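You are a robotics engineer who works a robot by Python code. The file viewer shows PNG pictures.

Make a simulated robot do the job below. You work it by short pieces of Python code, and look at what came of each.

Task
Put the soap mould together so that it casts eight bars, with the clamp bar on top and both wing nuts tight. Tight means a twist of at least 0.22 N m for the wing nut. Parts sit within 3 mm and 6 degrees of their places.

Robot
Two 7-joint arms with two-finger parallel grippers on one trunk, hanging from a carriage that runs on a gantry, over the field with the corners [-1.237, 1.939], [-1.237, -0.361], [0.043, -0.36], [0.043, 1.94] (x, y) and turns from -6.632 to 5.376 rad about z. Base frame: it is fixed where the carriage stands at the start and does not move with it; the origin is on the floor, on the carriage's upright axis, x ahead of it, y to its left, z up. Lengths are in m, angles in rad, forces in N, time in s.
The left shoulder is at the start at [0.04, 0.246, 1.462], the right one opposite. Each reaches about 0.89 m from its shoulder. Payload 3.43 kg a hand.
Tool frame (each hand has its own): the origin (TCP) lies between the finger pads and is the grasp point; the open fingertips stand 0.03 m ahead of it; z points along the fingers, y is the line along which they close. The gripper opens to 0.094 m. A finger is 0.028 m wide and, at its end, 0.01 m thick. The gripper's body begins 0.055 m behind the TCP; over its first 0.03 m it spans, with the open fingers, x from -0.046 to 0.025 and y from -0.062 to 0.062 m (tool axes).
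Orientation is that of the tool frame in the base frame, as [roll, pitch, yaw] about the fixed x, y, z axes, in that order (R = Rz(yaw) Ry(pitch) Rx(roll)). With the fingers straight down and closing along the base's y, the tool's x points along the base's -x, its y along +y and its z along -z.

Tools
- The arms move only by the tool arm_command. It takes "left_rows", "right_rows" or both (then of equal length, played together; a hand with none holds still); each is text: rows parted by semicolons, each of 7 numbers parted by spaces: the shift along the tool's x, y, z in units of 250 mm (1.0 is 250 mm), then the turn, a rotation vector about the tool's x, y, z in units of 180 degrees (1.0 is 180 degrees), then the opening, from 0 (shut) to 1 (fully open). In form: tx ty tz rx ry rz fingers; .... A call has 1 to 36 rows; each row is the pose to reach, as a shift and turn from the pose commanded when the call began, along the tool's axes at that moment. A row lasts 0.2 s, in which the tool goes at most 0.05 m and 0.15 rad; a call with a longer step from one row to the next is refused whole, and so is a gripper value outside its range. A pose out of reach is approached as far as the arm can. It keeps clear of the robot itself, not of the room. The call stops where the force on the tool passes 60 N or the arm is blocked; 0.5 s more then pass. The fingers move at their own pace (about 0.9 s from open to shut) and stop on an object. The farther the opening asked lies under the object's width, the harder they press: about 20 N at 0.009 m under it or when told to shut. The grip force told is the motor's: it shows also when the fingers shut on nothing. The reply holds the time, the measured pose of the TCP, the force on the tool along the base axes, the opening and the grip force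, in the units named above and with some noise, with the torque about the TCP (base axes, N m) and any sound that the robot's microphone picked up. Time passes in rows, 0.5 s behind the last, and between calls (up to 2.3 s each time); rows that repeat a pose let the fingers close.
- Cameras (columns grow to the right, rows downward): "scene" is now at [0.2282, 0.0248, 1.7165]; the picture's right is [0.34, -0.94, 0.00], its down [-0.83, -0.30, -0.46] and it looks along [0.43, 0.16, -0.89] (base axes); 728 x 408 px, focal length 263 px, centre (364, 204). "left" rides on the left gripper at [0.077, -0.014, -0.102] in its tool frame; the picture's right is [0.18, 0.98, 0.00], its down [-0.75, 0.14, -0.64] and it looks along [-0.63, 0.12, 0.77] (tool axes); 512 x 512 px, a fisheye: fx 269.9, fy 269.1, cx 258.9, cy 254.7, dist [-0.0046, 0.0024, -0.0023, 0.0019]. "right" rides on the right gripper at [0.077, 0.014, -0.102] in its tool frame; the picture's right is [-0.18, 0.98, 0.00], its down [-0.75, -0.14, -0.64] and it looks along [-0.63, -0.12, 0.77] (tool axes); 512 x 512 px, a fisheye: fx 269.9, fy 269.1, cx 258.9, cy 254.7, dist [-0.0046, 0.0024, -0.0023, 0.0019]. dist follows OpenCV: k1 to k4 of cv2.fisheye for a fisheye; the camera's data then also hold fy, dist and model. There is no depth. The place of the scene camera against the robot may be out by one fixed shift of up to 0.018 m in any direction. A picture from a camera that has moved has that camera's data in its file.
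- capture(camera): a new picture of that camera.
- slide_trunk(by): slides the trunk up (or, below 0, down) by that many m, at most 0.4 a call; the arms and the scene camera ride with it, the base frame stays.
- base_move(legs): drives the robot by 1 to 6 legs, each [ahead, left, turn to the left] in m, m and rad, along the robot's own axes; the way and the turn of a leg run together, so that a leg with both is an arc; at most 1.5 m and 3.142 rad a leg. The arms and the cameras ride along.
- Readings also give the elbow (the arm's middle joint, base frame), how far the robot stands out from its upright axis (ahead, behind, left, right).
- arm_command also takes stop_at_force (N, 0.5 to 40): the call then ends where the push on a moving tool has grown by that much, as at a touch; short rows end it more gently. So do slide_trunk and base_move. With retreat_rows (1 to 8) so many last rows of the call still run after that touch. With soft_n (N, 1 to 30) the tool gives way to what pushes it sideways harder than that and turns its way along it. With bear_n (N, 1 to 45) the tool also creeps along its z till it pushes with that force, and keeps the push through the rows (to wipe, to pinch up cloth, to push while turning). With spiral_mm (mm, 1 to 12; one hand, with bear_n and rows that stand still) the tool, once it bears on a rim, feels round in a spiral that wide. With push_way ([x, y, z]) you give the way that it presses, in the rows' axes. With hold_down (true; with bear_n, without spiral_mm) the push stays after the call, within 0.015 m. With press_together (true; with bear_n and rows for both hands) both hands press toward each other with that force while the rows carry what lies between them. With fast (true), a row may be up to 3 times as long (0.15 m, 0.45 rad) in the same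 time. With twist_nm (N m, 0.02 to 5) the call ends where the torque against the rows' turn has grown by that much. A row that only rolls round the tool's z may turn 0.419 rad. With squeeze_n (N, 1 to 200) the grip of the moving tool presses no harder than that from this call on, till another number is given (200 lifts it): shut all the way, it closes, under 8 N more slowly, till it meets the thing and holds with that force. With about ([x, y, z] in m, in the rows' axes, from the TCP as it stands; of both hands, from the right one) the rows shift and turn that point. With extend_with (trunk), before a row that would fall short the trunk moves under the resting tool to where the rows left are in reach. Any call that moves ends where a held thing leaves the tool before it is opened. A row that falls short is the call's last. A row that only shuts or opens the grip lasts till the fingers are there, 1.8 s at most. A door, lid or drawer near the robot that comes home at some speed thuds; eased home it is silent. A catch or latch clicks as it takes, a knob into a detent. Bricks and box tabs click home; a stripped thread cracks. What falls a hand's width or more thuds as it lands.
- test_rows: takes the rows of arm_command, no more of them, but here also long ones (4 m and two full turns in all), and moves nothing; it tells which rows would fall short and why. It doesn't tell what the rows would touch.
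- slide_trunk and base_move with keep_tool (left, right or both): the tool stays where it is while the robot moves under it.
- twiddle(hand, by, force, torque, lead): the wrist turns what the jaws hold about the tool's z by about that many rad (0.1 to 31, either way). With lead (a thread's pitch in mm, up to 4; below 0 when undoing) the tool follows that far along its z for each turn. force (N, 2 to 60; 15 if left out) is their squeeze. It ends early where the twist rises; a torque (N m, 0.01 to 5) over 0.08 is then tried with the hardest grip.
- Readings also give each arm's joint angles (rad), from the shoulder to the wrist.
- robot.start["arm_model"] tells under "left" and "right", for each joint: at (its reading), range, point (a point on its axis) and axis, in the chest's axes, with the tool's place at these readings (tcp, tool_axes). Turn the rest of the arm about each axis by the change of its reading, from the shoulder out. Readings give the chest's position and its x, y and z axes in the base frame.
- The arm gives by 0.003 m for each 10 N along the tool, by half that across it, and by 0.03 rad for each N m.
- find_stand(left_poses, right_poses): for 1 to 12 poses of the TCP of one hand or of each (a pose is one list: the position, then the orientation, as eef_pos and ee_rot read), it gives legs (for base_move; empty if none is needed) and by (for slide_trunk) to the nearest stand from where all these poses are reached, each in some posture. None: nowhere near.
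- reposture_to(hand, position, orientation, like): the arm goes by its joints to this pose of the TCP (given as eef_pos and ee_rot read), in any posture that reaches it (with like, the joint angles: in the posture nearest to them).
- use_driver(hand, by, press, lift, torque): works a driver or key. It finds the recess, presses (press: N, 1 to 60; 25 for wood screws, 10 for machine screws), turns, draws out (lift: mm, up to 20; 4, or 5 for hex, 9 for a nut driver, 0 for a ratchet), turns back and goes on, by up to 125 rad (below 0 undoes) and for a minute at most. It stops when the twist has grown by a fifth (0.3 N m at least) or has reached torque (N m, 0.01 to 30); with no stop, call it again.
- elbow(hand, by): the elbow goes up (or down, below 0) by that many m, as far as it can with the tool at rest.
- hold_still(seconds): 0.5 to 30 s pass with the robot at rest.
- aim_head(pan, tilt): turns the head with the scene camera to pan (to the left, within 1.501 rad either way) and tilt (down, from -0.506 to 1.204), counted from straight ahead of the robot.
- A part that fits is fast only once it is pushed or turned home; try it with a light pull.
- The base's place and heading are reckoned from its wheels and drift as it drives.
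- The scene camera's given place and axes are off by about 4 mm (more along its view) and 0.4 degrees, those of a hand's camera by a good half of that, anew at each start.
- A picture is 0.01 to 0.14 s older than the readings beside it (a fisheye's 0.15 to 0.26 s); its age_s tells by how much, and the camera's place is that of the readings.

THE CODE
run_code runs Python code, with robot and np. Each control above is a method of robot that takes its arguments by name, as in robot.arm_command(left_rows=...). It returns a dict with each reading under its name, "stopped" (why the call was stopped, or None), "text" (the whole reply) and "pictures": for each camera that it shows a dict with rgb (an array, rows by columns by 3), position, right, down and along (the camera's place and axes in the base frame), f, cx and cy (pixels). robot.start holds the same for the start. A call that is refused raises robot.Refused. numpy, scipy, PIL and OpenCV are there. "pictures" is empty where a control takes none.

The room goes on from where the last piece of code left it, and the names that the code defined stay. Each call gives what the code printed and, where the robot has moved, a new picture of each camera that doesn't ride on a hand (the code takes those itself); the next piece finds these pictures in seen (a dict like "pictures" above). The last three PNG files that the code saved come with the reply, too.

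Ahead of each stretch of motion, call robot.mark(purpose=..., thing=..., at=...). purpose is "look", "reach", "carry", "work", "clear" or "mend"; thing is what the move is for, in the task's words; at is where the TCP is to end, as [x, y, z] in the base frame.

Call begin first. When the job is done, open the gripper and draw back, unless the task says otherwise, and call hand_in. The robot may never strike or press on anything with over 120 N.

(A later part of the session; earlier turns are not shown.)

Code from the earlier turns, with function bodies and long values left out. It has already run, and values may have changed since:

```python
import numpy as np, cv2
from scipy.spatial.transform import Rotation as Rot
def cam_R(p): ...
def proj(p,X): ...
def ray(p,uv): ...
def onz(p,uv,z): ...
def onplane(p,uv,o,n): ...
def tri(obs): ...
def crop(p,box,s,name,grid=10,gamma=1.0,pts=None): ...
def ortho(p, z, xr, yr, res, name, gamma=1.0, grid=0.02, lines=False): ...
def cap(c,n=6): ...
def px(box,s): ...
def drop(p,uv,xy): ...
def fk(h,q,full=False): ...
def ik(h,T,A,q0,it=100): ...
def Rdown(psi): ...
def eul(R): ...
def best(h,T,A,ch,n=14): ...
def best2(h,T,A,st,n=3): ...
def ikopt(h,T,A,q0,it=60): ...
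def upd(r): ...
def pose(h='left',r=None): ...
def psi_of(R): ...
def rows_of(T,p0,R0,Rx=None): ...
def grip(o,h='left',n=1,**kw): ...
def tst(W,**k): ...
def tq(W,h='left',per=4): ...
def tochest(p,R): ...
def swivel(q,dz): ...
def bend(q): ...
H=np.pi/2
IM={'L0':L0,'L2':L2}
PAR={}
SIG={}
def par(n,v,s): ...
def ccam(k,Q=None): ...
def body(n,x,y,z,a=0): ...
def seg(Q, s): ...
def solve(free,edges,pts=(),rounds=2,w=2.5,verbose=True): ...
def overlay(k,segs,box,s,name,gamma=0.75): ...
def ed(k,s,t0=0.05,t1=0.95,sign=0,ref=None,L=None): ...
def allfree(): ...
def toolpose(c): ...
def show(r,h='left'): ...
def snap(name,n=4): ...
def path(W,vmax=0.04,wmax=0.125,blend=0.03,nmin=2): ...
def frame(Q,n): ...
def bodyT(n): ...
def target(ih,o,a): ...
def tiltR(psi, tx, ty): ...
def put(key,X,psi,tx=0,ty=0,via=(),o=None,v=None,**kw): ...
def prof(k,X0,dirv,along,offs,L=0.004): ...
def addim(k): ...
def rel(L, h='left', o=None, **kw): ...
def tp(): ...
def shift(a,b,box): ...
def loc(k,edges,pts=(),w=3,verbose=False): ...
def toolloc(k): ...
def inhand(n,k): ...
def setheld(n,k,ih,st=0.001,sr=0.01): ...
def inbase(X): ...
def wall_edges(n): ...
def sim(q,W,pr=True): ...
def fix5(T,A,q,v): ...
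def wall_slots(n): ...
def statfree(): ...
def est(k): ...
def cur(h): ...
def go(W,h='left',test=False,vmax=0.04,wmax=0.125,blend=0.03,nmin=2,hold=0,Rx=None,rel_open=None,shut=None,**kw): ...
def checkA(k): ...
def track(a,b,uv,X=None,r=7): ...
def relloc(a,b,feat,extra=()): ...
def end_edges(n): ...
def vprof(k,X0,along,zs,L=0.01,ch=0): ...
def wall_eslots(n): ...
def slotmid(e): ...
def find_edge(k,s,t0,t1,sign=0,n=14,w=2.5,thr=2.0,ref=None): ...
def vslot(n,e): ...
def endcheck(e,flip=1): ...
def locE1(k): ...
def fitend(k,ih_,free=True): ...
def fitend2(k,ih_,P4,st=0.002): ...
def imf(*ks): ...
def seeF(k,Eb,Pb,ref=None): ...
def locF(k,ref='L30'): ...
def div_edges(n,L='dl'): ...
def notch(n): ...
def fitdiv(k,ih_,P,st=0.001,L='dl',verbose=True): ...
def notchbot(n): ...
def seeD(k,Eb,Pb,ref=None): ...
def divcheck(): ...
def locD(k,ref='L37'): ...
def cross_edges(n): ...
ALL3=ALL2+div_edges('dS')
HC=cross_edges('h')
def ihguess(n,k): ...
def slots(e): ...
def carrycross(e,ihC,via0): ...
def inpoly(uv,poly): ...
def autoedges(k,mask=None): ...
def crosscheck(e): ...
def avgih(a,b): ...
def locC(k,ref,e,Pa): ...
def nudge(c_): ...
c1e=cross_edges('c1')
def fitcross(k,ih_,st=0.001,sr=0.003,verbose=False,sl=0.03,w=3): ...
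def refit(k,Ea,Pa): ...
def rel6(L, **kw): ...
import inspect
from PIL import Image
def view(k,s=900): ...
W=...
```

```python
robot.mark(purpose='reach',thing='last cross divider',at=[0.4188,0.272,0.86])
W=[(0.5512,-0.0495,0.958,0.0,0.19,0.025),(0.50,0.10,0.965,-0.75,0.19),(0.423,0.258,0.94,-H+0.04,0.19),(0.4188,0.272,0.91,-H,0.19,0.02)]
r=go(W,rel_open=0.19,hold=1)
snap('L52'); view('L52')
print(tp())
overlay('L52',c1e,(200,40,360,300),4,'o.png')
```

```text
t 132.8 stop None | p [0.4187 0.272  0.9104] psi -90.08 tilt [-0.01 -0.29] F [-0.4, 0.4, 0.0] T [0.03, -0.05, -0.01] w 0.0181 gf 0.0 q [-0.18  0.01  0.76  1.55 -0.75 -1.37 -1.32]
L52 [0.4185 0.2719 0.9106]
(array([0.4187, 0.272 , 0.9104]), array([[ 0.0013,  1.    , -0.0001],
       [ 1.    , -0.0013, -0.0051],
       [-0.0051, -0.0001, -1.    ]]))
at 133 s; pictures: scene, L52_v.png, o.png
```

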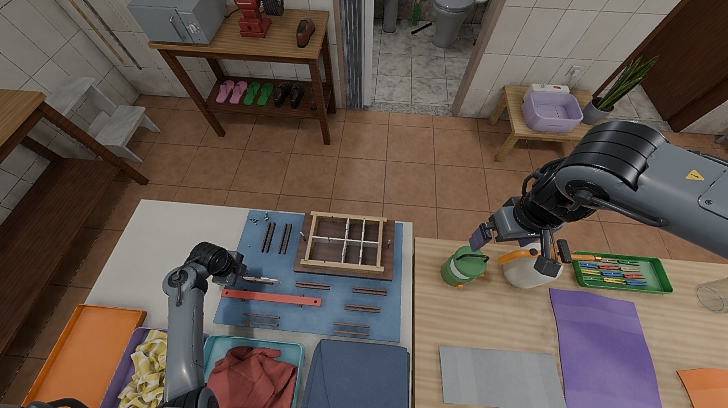

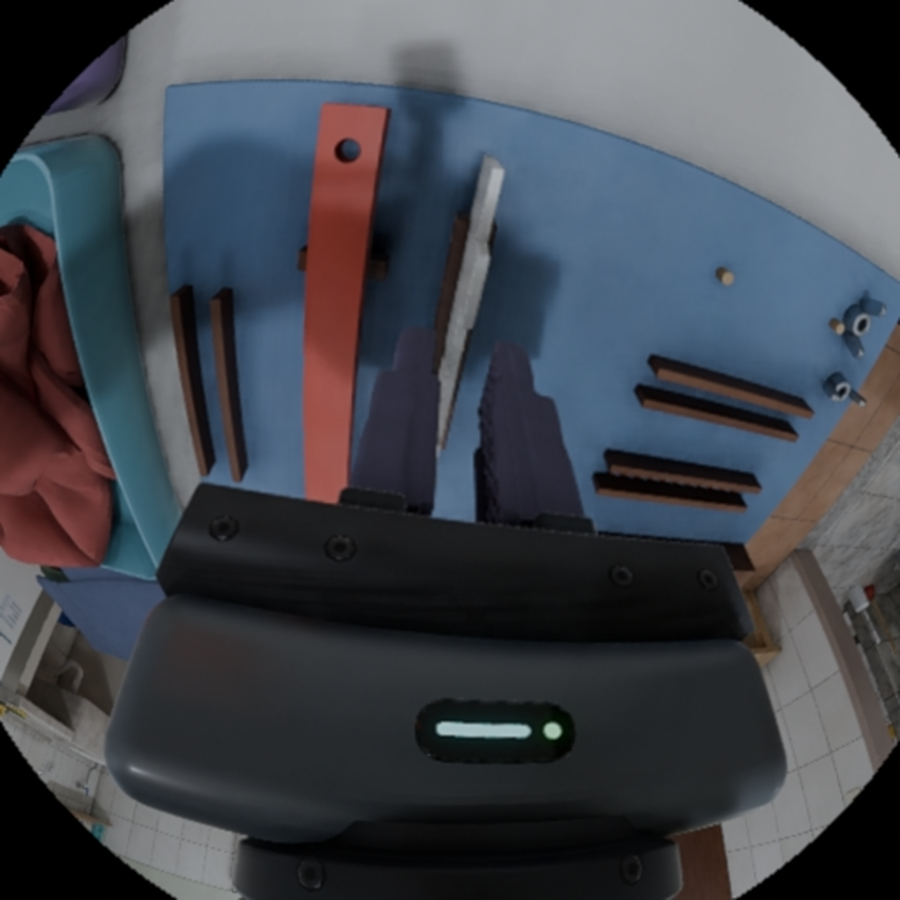

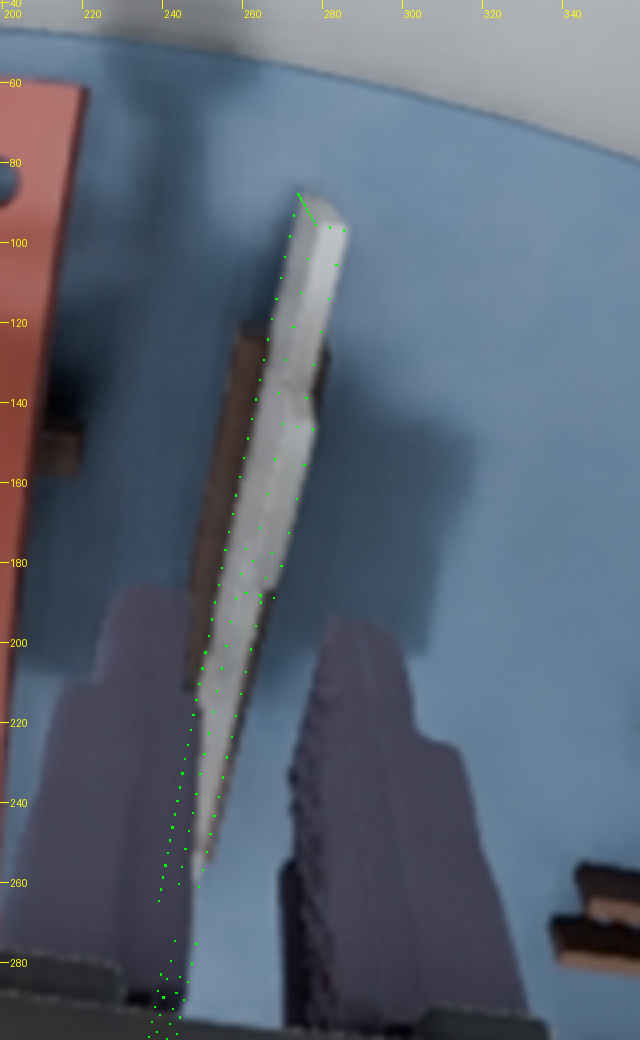

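```python
k='L52'
for a,s_ in (('x',0.001),('y',0.001),('z',0.0002),('a',0.006)): SIG['c1.'+a]=(PAR['c1.'+a],s_)
Ec=[]
ed(k,c1e[0],.1,.9,-1,(1,0,0),Ec); ed(k,c1e[1],.15,.85,-1,(1,0,0),Ec); ed(k,c1e[2],.1,.9,-1,(1,0,0),Ec)
ed(k,c1e[5],.1,.9,1,(1,0,0),Ec); ed(k,c1e[10],.3,.7,-1,(0,1,0),Ec); ed(k,c1e[15],.55,.95,1,(1,0,0),Ec)
solve(['c1.x','c1.y','c1.a'],Ec,[],rounds=3,w=3)
print([round(PAR['c1.'+a],4) for a in 'xyza'])
overlay('L52',c1e,(220,70,320,280),5,'o.png')
```

```text
L52 ('c1', 'dt,t1', 'dt,cl') 14 med 0.01 sd 0.13
L52 ('c1', 'dt,t0,th', 'dt,t1,th') 14 med 0.00 sd 0.16
L52 ('c1', 'dt,-t0', 'dt,t0') 14 med 0.14 sd 0.16
L52 ('c1', '-dt,t1', '-dt,cl') 14 med 0.06 sd 0.30
L52 ('c1', '-dt,cl', 'dt,cl') 14 med 0.00 sd 0.14
L52 ('c1', '-dt,-cl,-dh', '-dt,cl,-dh') 14 med -0.60 sd 0.33
c1.x 418.67±0.11; c1.y 250.83±0.11; c1.a -6.81±1.83
[0.4187, 0.2508, 0.8587, -0.0068]
at 133 s; pictures: o.png
```

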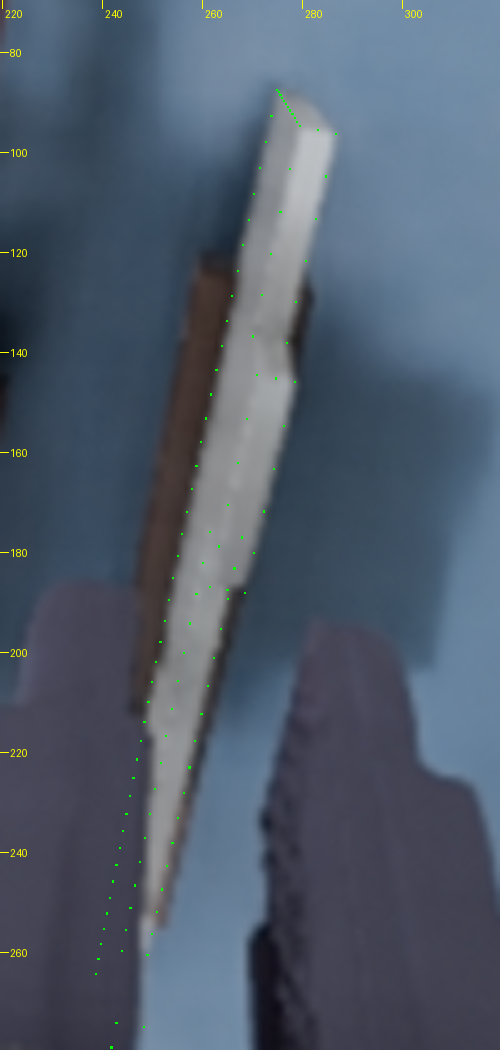

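```python
est('L52')
r=go([(0.4188,0.2726,0.860,-H-0.002,0.19,0.02)],shut=0)
snap('L53'); 
ih0=ihguess('c1','L53'); ihC=fitcross('L53',ih0,verbose=True)
overlay('L53',HC,(200,60,360,300),4,'o.png'); view('L53')
```

```text
t 134.8 stop None | p [0.4187 0.2727 0.8598] psi -90.07 tilt [-0.08  0.23] F [-0.1, -1.3, 0.3] T [0.0, 0.03, 0.02] w 0.008 gf 19.6 q [-0.21  0.12  0.59  1.37 -0.61 -1.2  -1.31]
static [-0.0221 -0.      0.0011] [179.7182   0.0668  90.2934]
L53 ('h', 'dt,t1', 'dt,cl') 14 med -0.10 sd 0.17
L53 ('h', 'dt,t0,th', 'dt,t1,th') 14 med -0.10 sd 0.14
L53 ('h', '-dt,t1', '-dt,cl') 14 med -0.05 sd 0.42
L53 ('h', '-dt,t0,th', '-dt,t1,th') 14 med 0.35 sd 0.43
L53 ('h', '-dt,cl', 'dt,cl') 14 med -0.00 sd 0.15
L53 ('h', '-dt,t1,th', 'dt,t1,th') 14 med -1.09 sd 0.08
L53 ('h', '-dt,t0,th', 'dt,t0,th') 14 med 0.12 sd 0.05
L53 ('h', '-dt,-cl,-dh', '-dt,cl,-dh') 14 med -1.17 sd 0.71
L53 ('h', 'dt,cl,0', 'dt,cl,-dh') 14 med 0.19 sd 0.11
h.x 418.74±0.15; h.y 251.03±0.08; h.z 859.42±0.24; h.rx -3.11±2.73; h.ry -14.97±2.61; h.a -1.80±2.17
[-0.0219  0.      0.0004] [179.5396   0.9232  90.0024]
L53 [0.4188 0.2729 0.8599]
at 135 s; pictures: scene, o.png, L53_v.png
```

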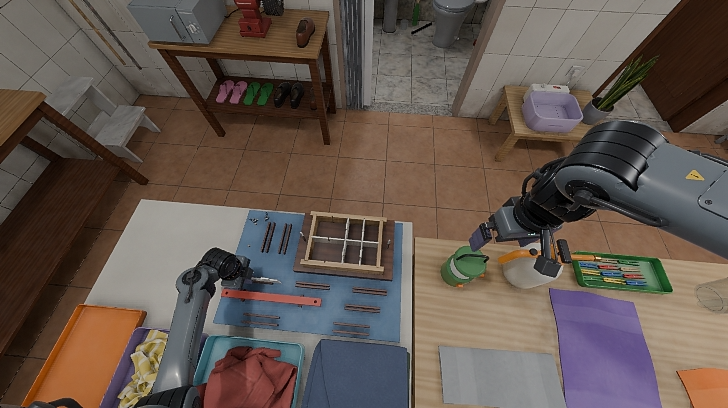

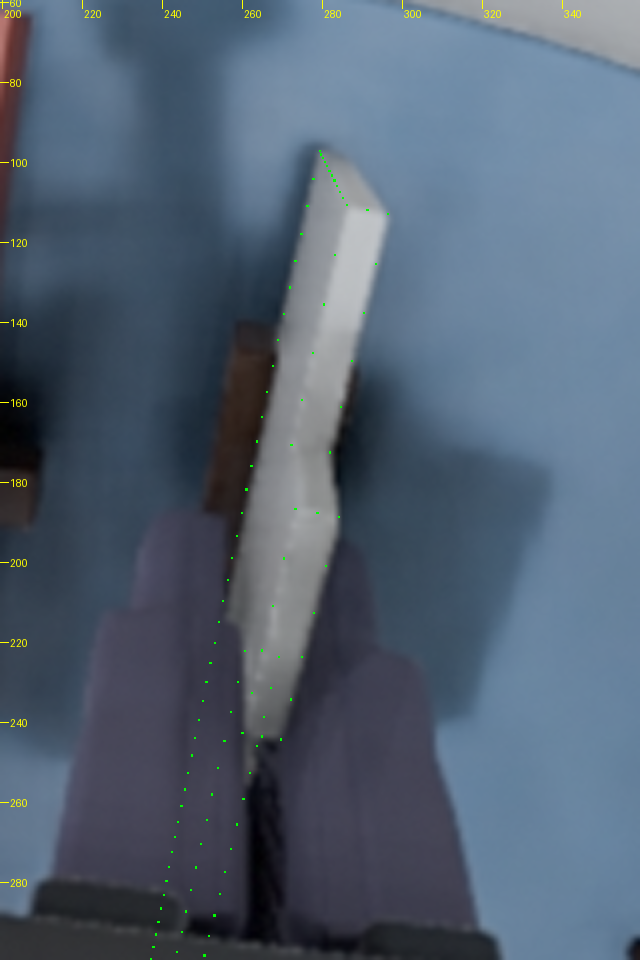

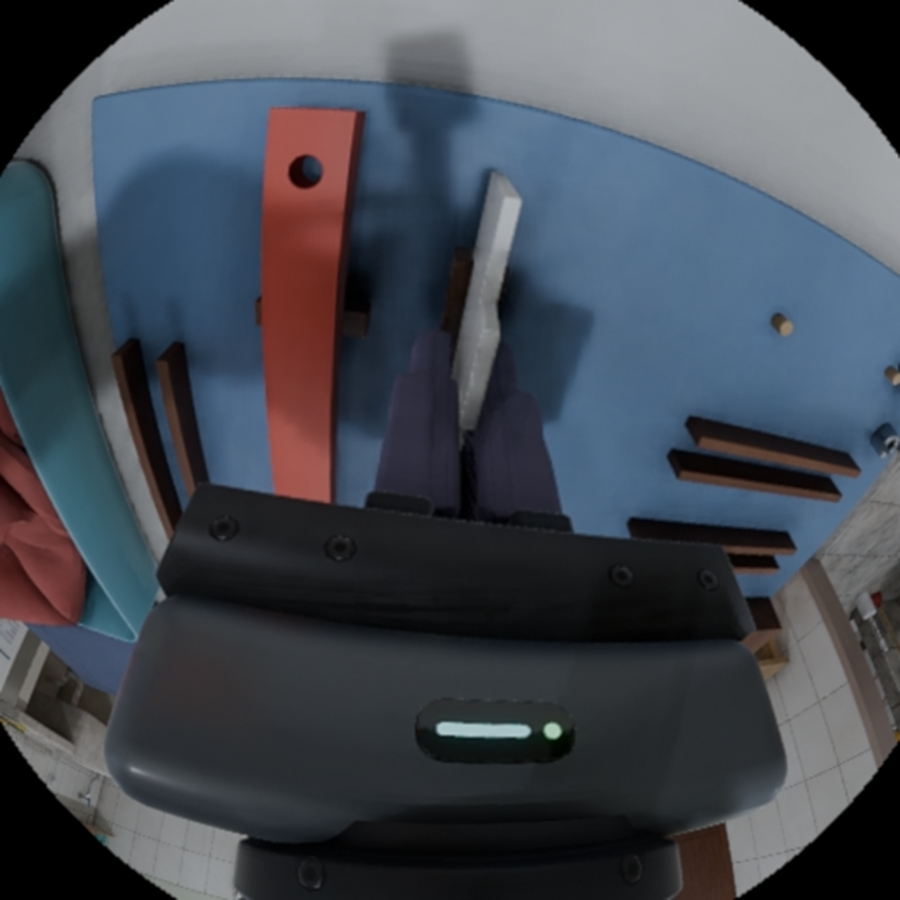

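```python
e=PAR['sp']
A=carrycross(e,ihC,[(0.421,0.268,0.93,-H+0.02,0),(0.445,0.20,0.982,-H+0.35,0),(0.515,0.05,0.982,-0.45,0)])
T=put(**A,test=True)
# clearance of plate bottom from stud
for t in T:
    R=Rdown(t[3]); a=t[:3]+R@np.array([0.065,0,0.05]); b=t[:3]+R@np.array([-0.109,0,0.05])
    s=np.array([0.573,0.1025]); u=np.clip((s-a[:2])@(b-a)[:2]/((b-a)[:2]@(b-a)[:2]),0,1)
    print(np.round(t[:4],3),'bottom z %.3f'%a[2],'dist stud %.0f'%(1e3*np.linalg.norm(a[:2]+u*(b-a)[:2]-s)),np.round(b[:2],3))
```

```text
target [0.573  0.01   0.8886] -0.11929709857869907 notch [0.5731 0.0099 0.8886] [-0.0223  0.0008  0.0504]
20 rows: every row is in reach
[ 0.419  0.273  0.864 -1.572] bottom z 0.814 dist stud 166 [0.419 0.164]
[ 0.419  0.273  0.874 -1.573] bottom z 0.824 dist stud 166 [0.419 0.164]
[ 0.419  0.271  0.894 -1.567] bottom z 0.844 dist stud 165 [0.42  0.162]
[ 0.422  0.264  0.929 -1.533] bottom z 0.879 dist stud 156 [0.426 0.155]
[ 0.431  0.24   0.952 -1.414] bottom z 0.902 dist stud 128 [0.448 0.132]
[ 0.441  0.212  0.972 -1.281] bottom z 0.922 dist stud 101 [0.472 0.108]
[ 0.452  0.186  0.982 -1.148] bottom z 0.932 dist stud 78 [0.496 0.086]
[ 0.464  0.16   0.982 -1.015] bottom z 0.932 dist stud 63 [0.521 0.067]
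[ 0.476  0.134  0.982 -0.882] bottom z 0.932 dist stud 55 [0.545 0.05 ]
[ 0.488  0.108  0.982 -0.749] bottom z 0.932 dist stud 54 [0.568 0.034]
[ 0.5    0.082  0.982 -0.616] bottom z 0.932 dist stud 59 [0.589 0.019]
[ 0.512  0.057  0.982 -0.483] bottom z 0.932 dist stud 69 [0.608 0.006]
[ 0.523  0.04   0.977 -0.351] bottom z 0.927 dist stud 76 [0.626 0.002]
[ 0.534  0.026  0.97  -0.218] bottom z 0.920 dist stud 83 [0.64  0.003]
[ 0.545  0.013  0.963 -0.087] bottom z 0.913 dist stud 91 [0.653 0.004]
[ 0.55   0.01   0.953 -0.007] bottom z 0.903 dist stud 93 [0.659 0.009]
[ 0.551  0.009  0.946 -0.002] bottom z 0.896 dist stud 93 [0.66  0.009]
[ 0.551  0.009  0.943 -0.002] bottom z 0.893 dist stud 93 [0.66  0.009]
[ 0.551  0.009  0.943 -0.002] bottom z 0.893 dist stud 93 [0.66  0.009]
[ 0.551  0.009  0.943 -0.002] bottom z 0.893 dist stud 93 [0.66  0.009]
at 135 s; pictures: scene
```

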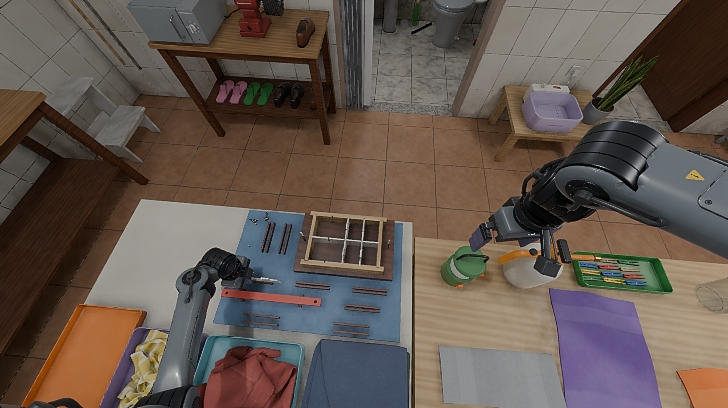

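```python
robot.mark(purpose='carry',thing='last cross divider',at=[0.551,0.010,0.890])
A=carrycross(e,ihC,[(0.421,0.268,0.93,-H+0.02,0),(0.445,0.20,0.972,-H+0.35,0),(0.515,0.05,0.972,-0.45,0)])
r=put(**A)
snap('L54'); k='L54'
Ea=autoedges(k); ed(k,'near',.05,.95,0,None,Ea)
loc(k,Ea,[],w=3.5,verbose=True)
ih2=fitcross(k,ihC)
overlay(k,ALL3+HC,(130,50,450,320),3,'o.png'); crosscheck(e)
```

```text
target [0.573  0.01   0.8886] -0.11929709857869907 notch [0.5731 0.0099 0.8886] [-0.0223  0.0008  0.0504]
t 138.9 stop None | p [0.5519 0.0088 0.9441] psi 0.08 tilt [ 0.1  -0.05] F [1.3, 0.0, 0.1] T [0.0, -0.01, 0.03] w 0.008 gf 19.3 q [ 0.12 -0.01 -0.02  1.38  0.12 -1.49  0.16]
   key at [0.5743 0.0096 0.8937] err mm [ 1.31 -0.39  1.1 ] dpsi 0.19
L54 ('wN', 'wt,-wl', 'wt,wl') 14 med -0.19 sd 0.06
L54 ('wN', 'wt,-wl', 'wt,wl') 14 med -0.10 sd 0.10
L54 ('wN', 'wt,-wl', 'wt,wl') 14 med -0.35 sd 0.13
L54 ('wN', 'wt,-wl', 'wt,wl') 14 med -0.06 sd 0.22
L54 ('wN', '-wt,-wl', '-wt,wl') 14 med -0.25 sd 0.37
L54 ('wN', '-wt,wl', 'wt,wl') 14 med 0.09 sd 0.05
L54 ('wF', 'wt,-wl', 'wt,wl') 14 med 0.05 sd 0.06
L54 ('wF', '-wt,-wl', '-wt,wl') 14 med -0.30 sd 0.10
L54 ('wF', '-wt,wl', 'wt,wl') 14 med -0.26 sd 0.05
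L54 ('eL', '-el,et', 'el,et') 14 med -0.10 sd 0.05
L54 ('eL', '-el,-et', 'el,-et') 14 med 0.20 sd 0.09
L54 ('eL', '-el,-et', 'el,-et') 14 med -0.10 sd 0.07
L54 ('eR', '-el,et', 'el,et') 4 med -0.11 sd 0.31
L54 ('eR', '-el,-et', 'el,-et') 14 med 0.01 sd 0.07
L54 ('eR', '-el,-et', 'el,-et') 14 med 0.10 sd 0.09
L54 ('dS', 'dt,-dl', 'dt,dl') 14 med 0.00 sd 0.06
L54 ('dS', 'dt,-dl', 'dt,dl') 14 med 0.05 sd 0.07
L54 ('dS', 'dt,-dl', 'dt,dl') 14 med -0.00 sd 0.09
L54 ('dS', 'dt,-dl', 'dt,dl') 14 med -0.21 sd 0.11
L54 ('dS', '-dt,-dl', '-dt,dl') 14 med -0.30 sd 0.06
L54 ('dS', '-dt,-dl', '-dt,dl') 14 med -0.30 sd 0.08
L54 ('dS', '-dt,-dl', '-dt,dl') 14 med -0.35 sd 0.11
L54 ('dS', '-dt,-dl', '-dt,dl') 14 med -0.14 sd 0.09
L54 ('base', '-ax,-ay', '-ax,ay') 13 med 0.10 sd 0.32

h.x 574.20±0.14; h.y 9.36±0.13; h.z 943.26±0.30; h.rx -12.15±2.59; h.ry -13.69±1.85; h.a 1573.60±2.14
[-0.0217  0.     -0.    ] [179.3245   0.6921  90.049 ]
near [ 2.76 -0.35  3.57] far [1.24 0.47 5.68] notch [ 1.39 -0.21 29.62] | yaw err 0.27 tilt [-0.69 -0.79]
at 139 s; pictures: scene, o.png
```

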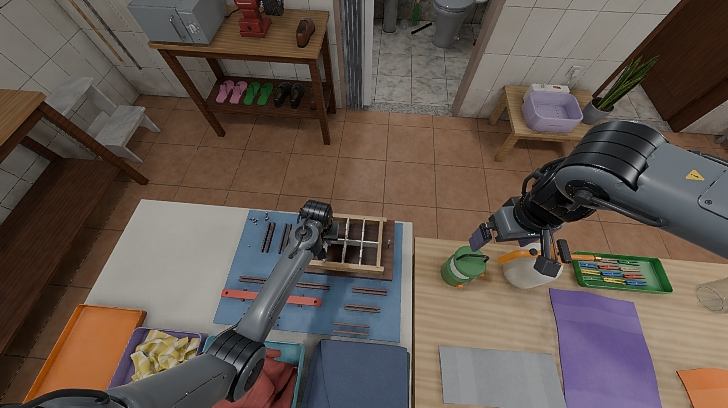

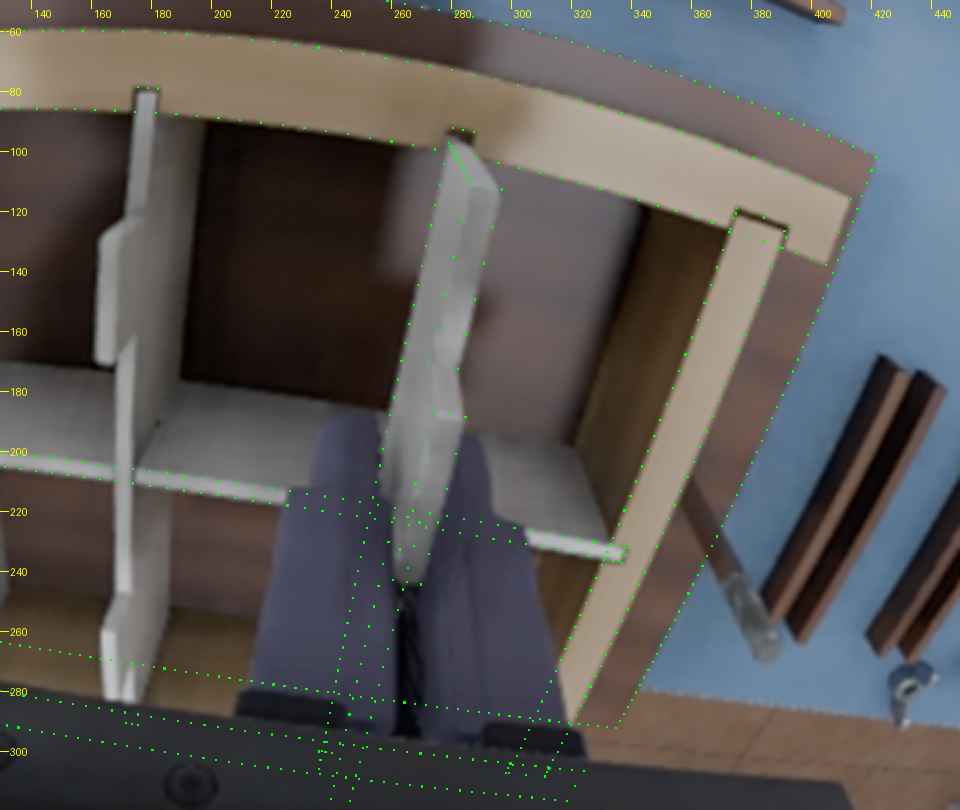

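```python
overlay(k,ALL3+HC,(260,78,310,128),16,'o.png')
crop(IM[k],(260,78,310,128),16,'c.png',grid=5)
crop(IM['L49'],(350,100,400,150),16,'c2.png',grid=5)
print(proj(ccam(k),frame(PAR,'wN')(PAR['wt']-PAR['sd'],e)),proj(ccam(k),frame(PAR,'wN')(PAR['wt']-PAR['sd'],0)))
```

```text
[283.9043  92.8316] [178.8437  78.7965]
at 139 s; pictures: o.png, c.png, c2.png
```

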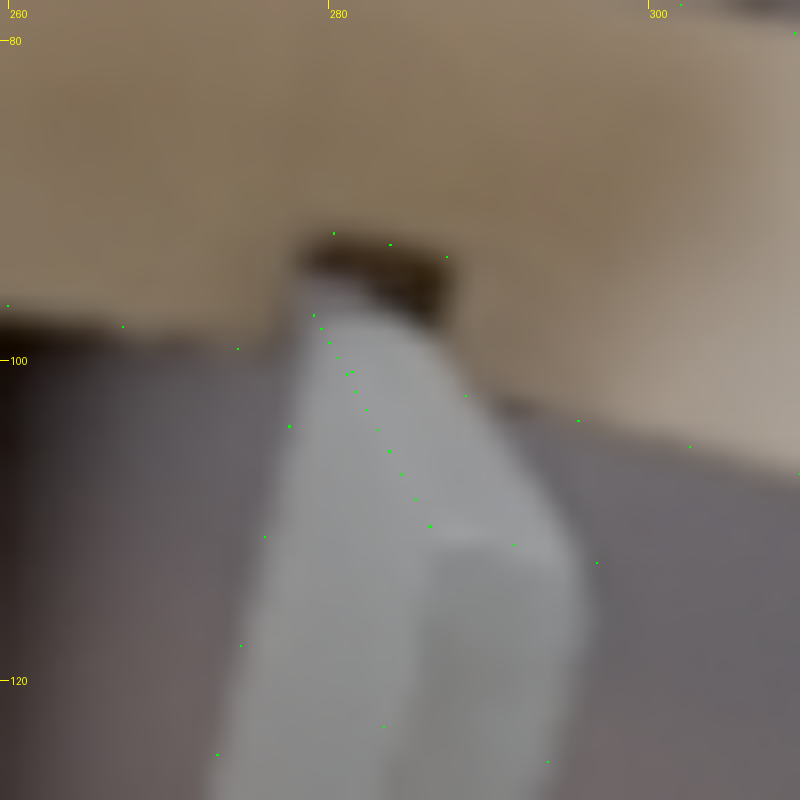

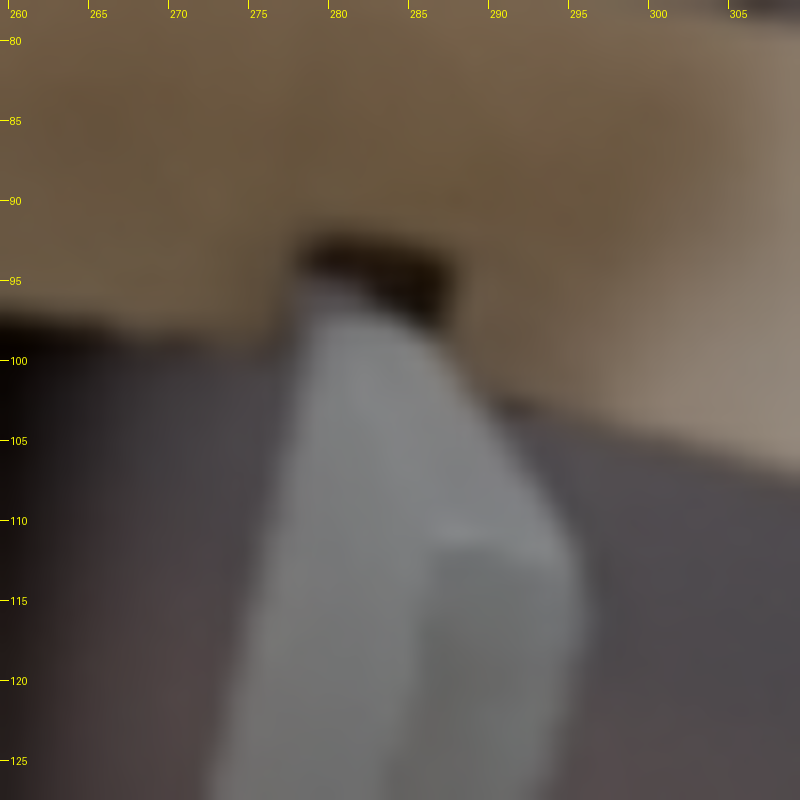

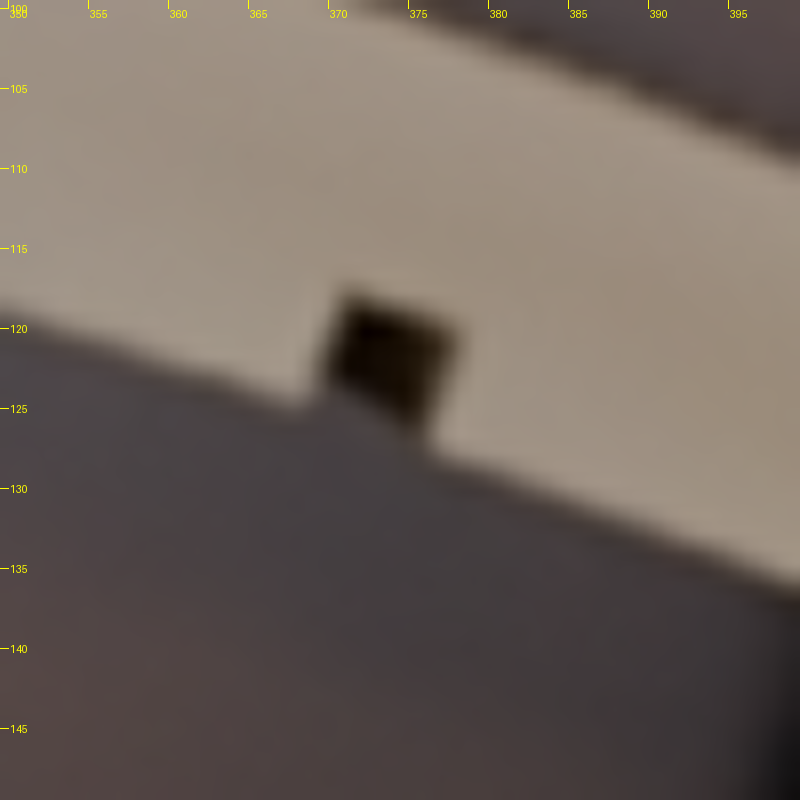

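```python
Pa=[(k,'wN','wt-sd,sp',(283.2,92.8))]
refit(k,Ea,Pa)
ih2=fitcross(k,ihC); crosscheck(e)
ihC=avgih(ihC,ih2); setheld('h',k,ihC); crosscheck(e)
print(proj(ccam(k),frame(PAR,'wN')(PAR['wt']-PAR['sd'],e)))
for n in ('wN','wF','dS'): print(n,[round(PAR[n+'.'+a],4) for a in 'xya'])
print(toolloc(k))
```

```text
wF.x 663.41±0.24; wF.y -49.65±0.25; wF.a 3143.13±1.43; wN.x 482.49±0.14; wN.y -49.22±0.21; wN.a 1.02±0.90; eL.x 573.23±0.30; eL.y 73.14±0.20; eL.a 1.60±1.27; eR.x 572.36±0.30; eR.y -171.05±0.22; eR.a 3137.95±1.34; dS.x 572.73±0.15; dS.y -49.37±0.30; dS.a -3.26±1.01
h.x 574.17±0.14; h.y 9.58±0.13; h.z 943.02±0.30; h.rx -12.88±2.59; h.ry -12.67±1.85; h.a 1573.25±2.14
[-0.0217  0.     -0.    ] [179.3243   0.691   90.0459]
near [ 2.72 -0.06  3.28] far [1.16 0.78 5.51] notch [ 1.57 -0.02 29.39] | yaw err 0.28 tilt [-0.74 -0.73]
near [2.72 0.02 3.24] far [1.16 0.93 5.14] notch [ 1.62  0.05 29.19] | yaw err 0.30 tilt [-0.63 -0.84]
[283.4068  92.839 ]
wN [0.4825, -0.0492, 0.001]
wF [0.6634, -0.0497, 3.1431]
dS [0.5727, -0.0494, -0.0033]
(array([0.5525, 0.0095, 0.943 ]), array([[-1.    , -0.0032,  0.0011],
       [-0.0032,  1.    ,  0.0006],
       [-0.0011,  0.0006, -1.    ]]))
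at 139 s; pictures: none, as the robot has not moved
```

```python
c_=(-1.3,0.3,-1.0,-0.75,0.45,-0.33)
r=rel6([tuple(0.7*np.array(c_)),c_,c_,c_])
snap('L55'); 
def locC2(k,ref,e,Pa):
    Ea=autoedges(k); ed(k,'near',.05,.95,0,None,Ea)
    loc(k,Ea,[(k,b,x,track(ref,k,uv,frame(PAR,b)(*eval(x,{},PAR)))) for _,b,x,uv in Pa],w=3.5)
    print('moved',(toolloc(k)[0]-toolloc(ref)[0])*1e3,np.degrees(Rot.from_matrix(toolloc(k)[1]@toolloc(ref)[1].T).as_rotvec()))
    setheld('h',k,ihC); crosscheck(e)
Pa2=[('L54','wN','wt-sd,0',tuple(proj(ccam('L54'),frame(PAR,'wN')(PAR['wt']-PAR['sd'],0)))),('L54','dS','0,0',tuple(proj(ccam('L54'),frame(PAR,'dS')(0,0)))),('L54','wN','wt-ed,es',tuple(proj(ccam('L54'),frame(PAR,'wN')(PAR['wt']-PAR['ed'],PAR['es']))))]
locC2('L55','L54',e,Pa2)
overlay('L55',ALL3+HC,(260,78,310,128),16,'o.png')
```

```text
t 139.8 stop None | p [0.5494 0.0086 0.9424] psi -0.39 tilt [-0.39 -0.53] F [-0.1, -0.3, -0.4] T [0.01, -0.02, -0.01] w 0.008 gf 20.4 q [ 0.12 -0.02 -0.    1.38  0.1  -1.5   0.15]

moved [-2.8194  0.2038 -0.4787] [-0.4915  0.4479 -0.5778]
near [-0.49  0.44  3.26] far [-2.04 -0.39  3.81] notch [-1.39 -0.19 28.53] | yaw err -0.28 tilt [-0.19 -0.35]
at 140 s; pictures: scene, o.png
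```

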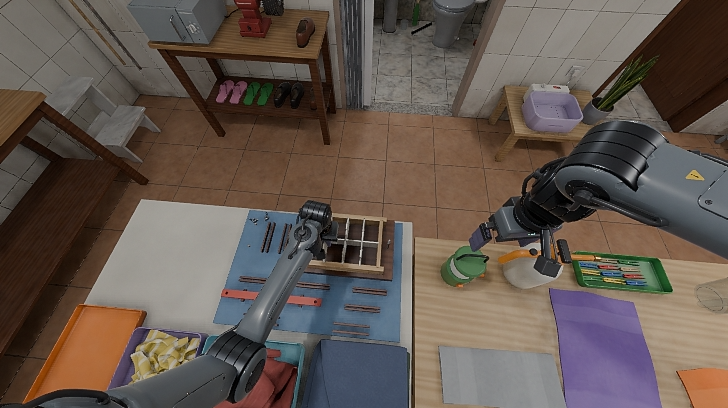

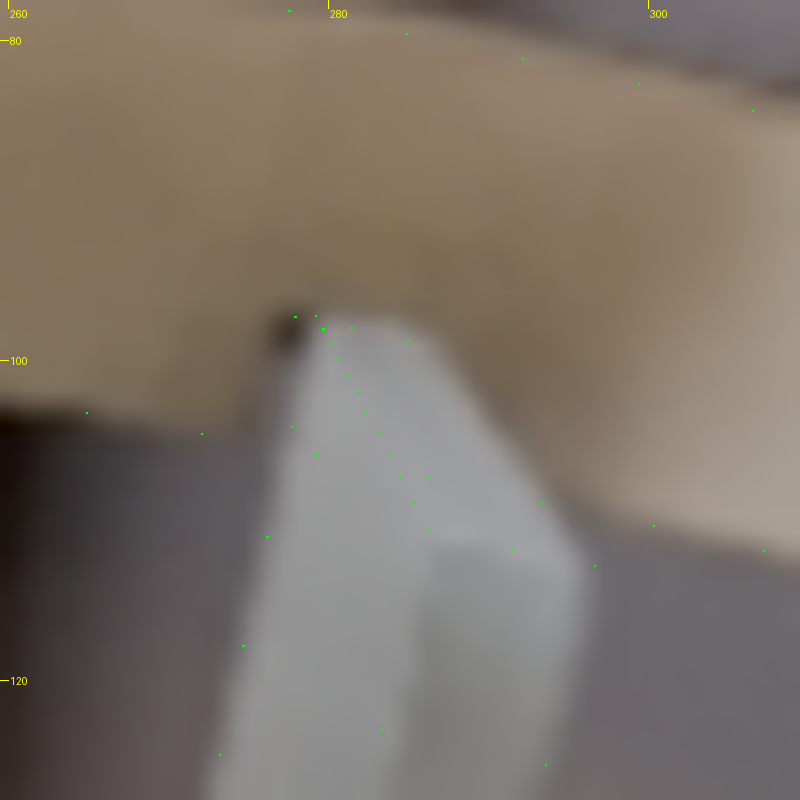

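```python
c_=(1.1,0.0,-1.0,0,0,0.2)
r=rel6([tuple(0.7*np.array(c_)),c_,c_,c_])
snap('L56'); locC2('L56','L54',e,Pa2)
overlay('L56',ALL3+HC,(260,78,310,128),16,'o.png')
```

```text
t 140.7 stop None | p [0.5512 0.0091 0.9419] psi -0.40 tilt [-0.39 -0.59] F [0.2, -0.9, -0.4] T [0.01, 0.02, 0.03] w 0.008 gf 20.2 q [ 0.12 -0.02 -0.    1.37  0.1  -1.5   0.15]

moved [-1.4119  0.5345 -1.5722] [-0.5664  0.4699 -0.565 ]
near [0.89 0.69 2.19] far [-0.65 -0.1   2.68] notch [ 0.    0.11 27.43] | yaw err -0.26 tilt [-0.16 -0.27]
at 141 s; pictures: scene, o.png
```

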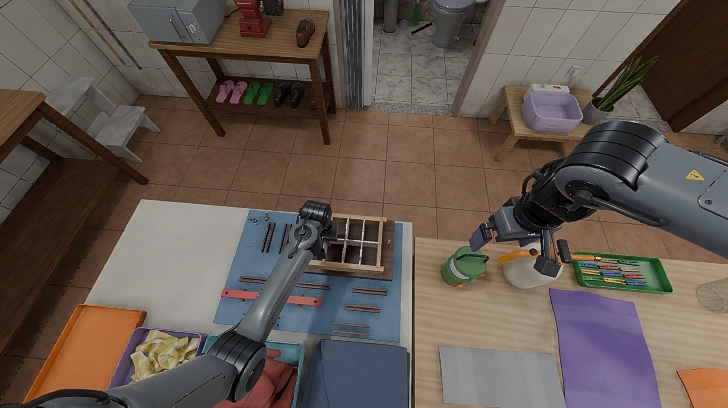

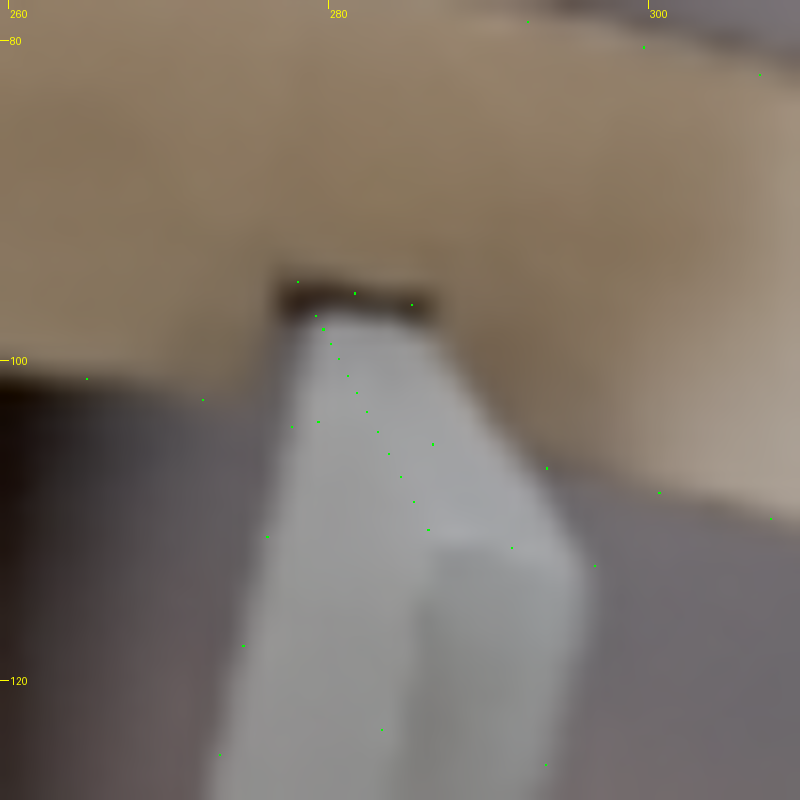

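```python
robot.mark(purpose='carry',thing='last cross divider',at=[0.551,0.0095,0.889])
zs_=[0.5,1.2,2,3,4.5,7,11,16,20.5,24,25.5,27,28.5,31,35,40,45,48.5,50.5,52,53.2,54.5]
r=rel([(0,-0.3*min(1,z/1.2),-z) for z in zs_],stop_at_force=5)
snap('L57'); locC2('L57','L54',e,[]); view('L57')
```

```text
t 145.8 stop stopped in row 22 (left hand): the force on the tool changed by as much as was asked; the commanded pose now lies on the row's line, as far along as the tool got | p [0.5524 0.0085 0.8898] psi -0.39 tilt [-0.26 -0.55] F [-0.8, 0.9, 0.3] T [-0.02, -0.08, 0.01] w 0.008 gf 20.6 q [ 0.16 -0.03  0.02  1.17  0.09 -1.34  0.14]
    ["stopped in row 22 (left hand): the force on the tool changed by as much as was asked; the commanded pose now lies on the row's line, as far along as the tool got"]

moved [ -0.9617  -0.3023 -53.7851] [-0.5413  0.3376 -0.5267]
near [  1.46  -0.17 -50.17] far [ -0.09  -0.84 -49.29] notch [  0.51  -0.7  -24.73] | yaw err -0.22 tilt [-0.3 -0.3]
L57 [0.5516 0.0092 0.8892]
at 146 s; pictures: scene, L57_v.png
```

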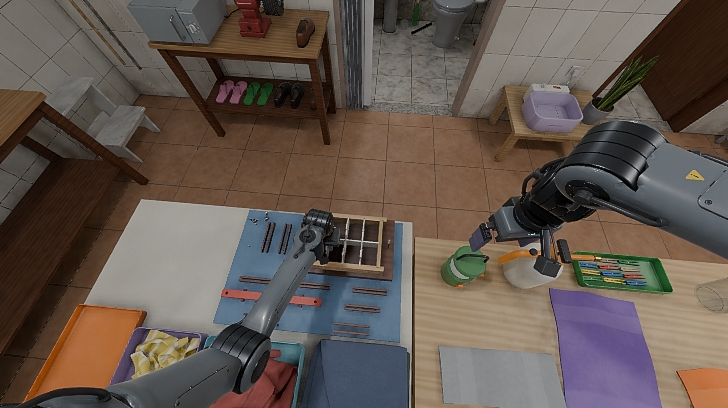

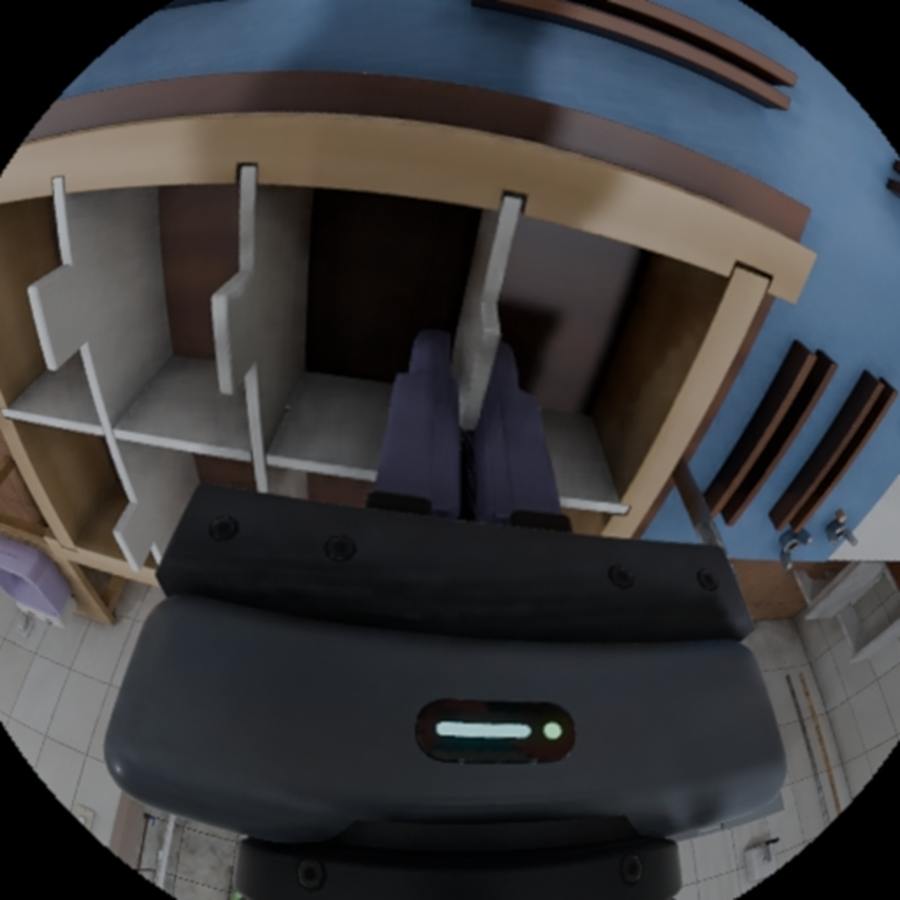

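```python
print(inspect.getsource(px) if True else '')
crop(IM['L52'],(170,45,240,115),12,'c1.png',grid=5)
crop(IM['L53'],(140,50,220,130),11,'c2.png',grid=5)
crop(IM['L48'],(135,225,205,295),12,'c3.png',grid=5)
```

```text
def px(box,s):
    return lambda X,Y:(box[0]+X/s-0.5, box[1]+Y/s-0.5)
at 146 s; pictures: c1.png, c2.png, c3.png
```

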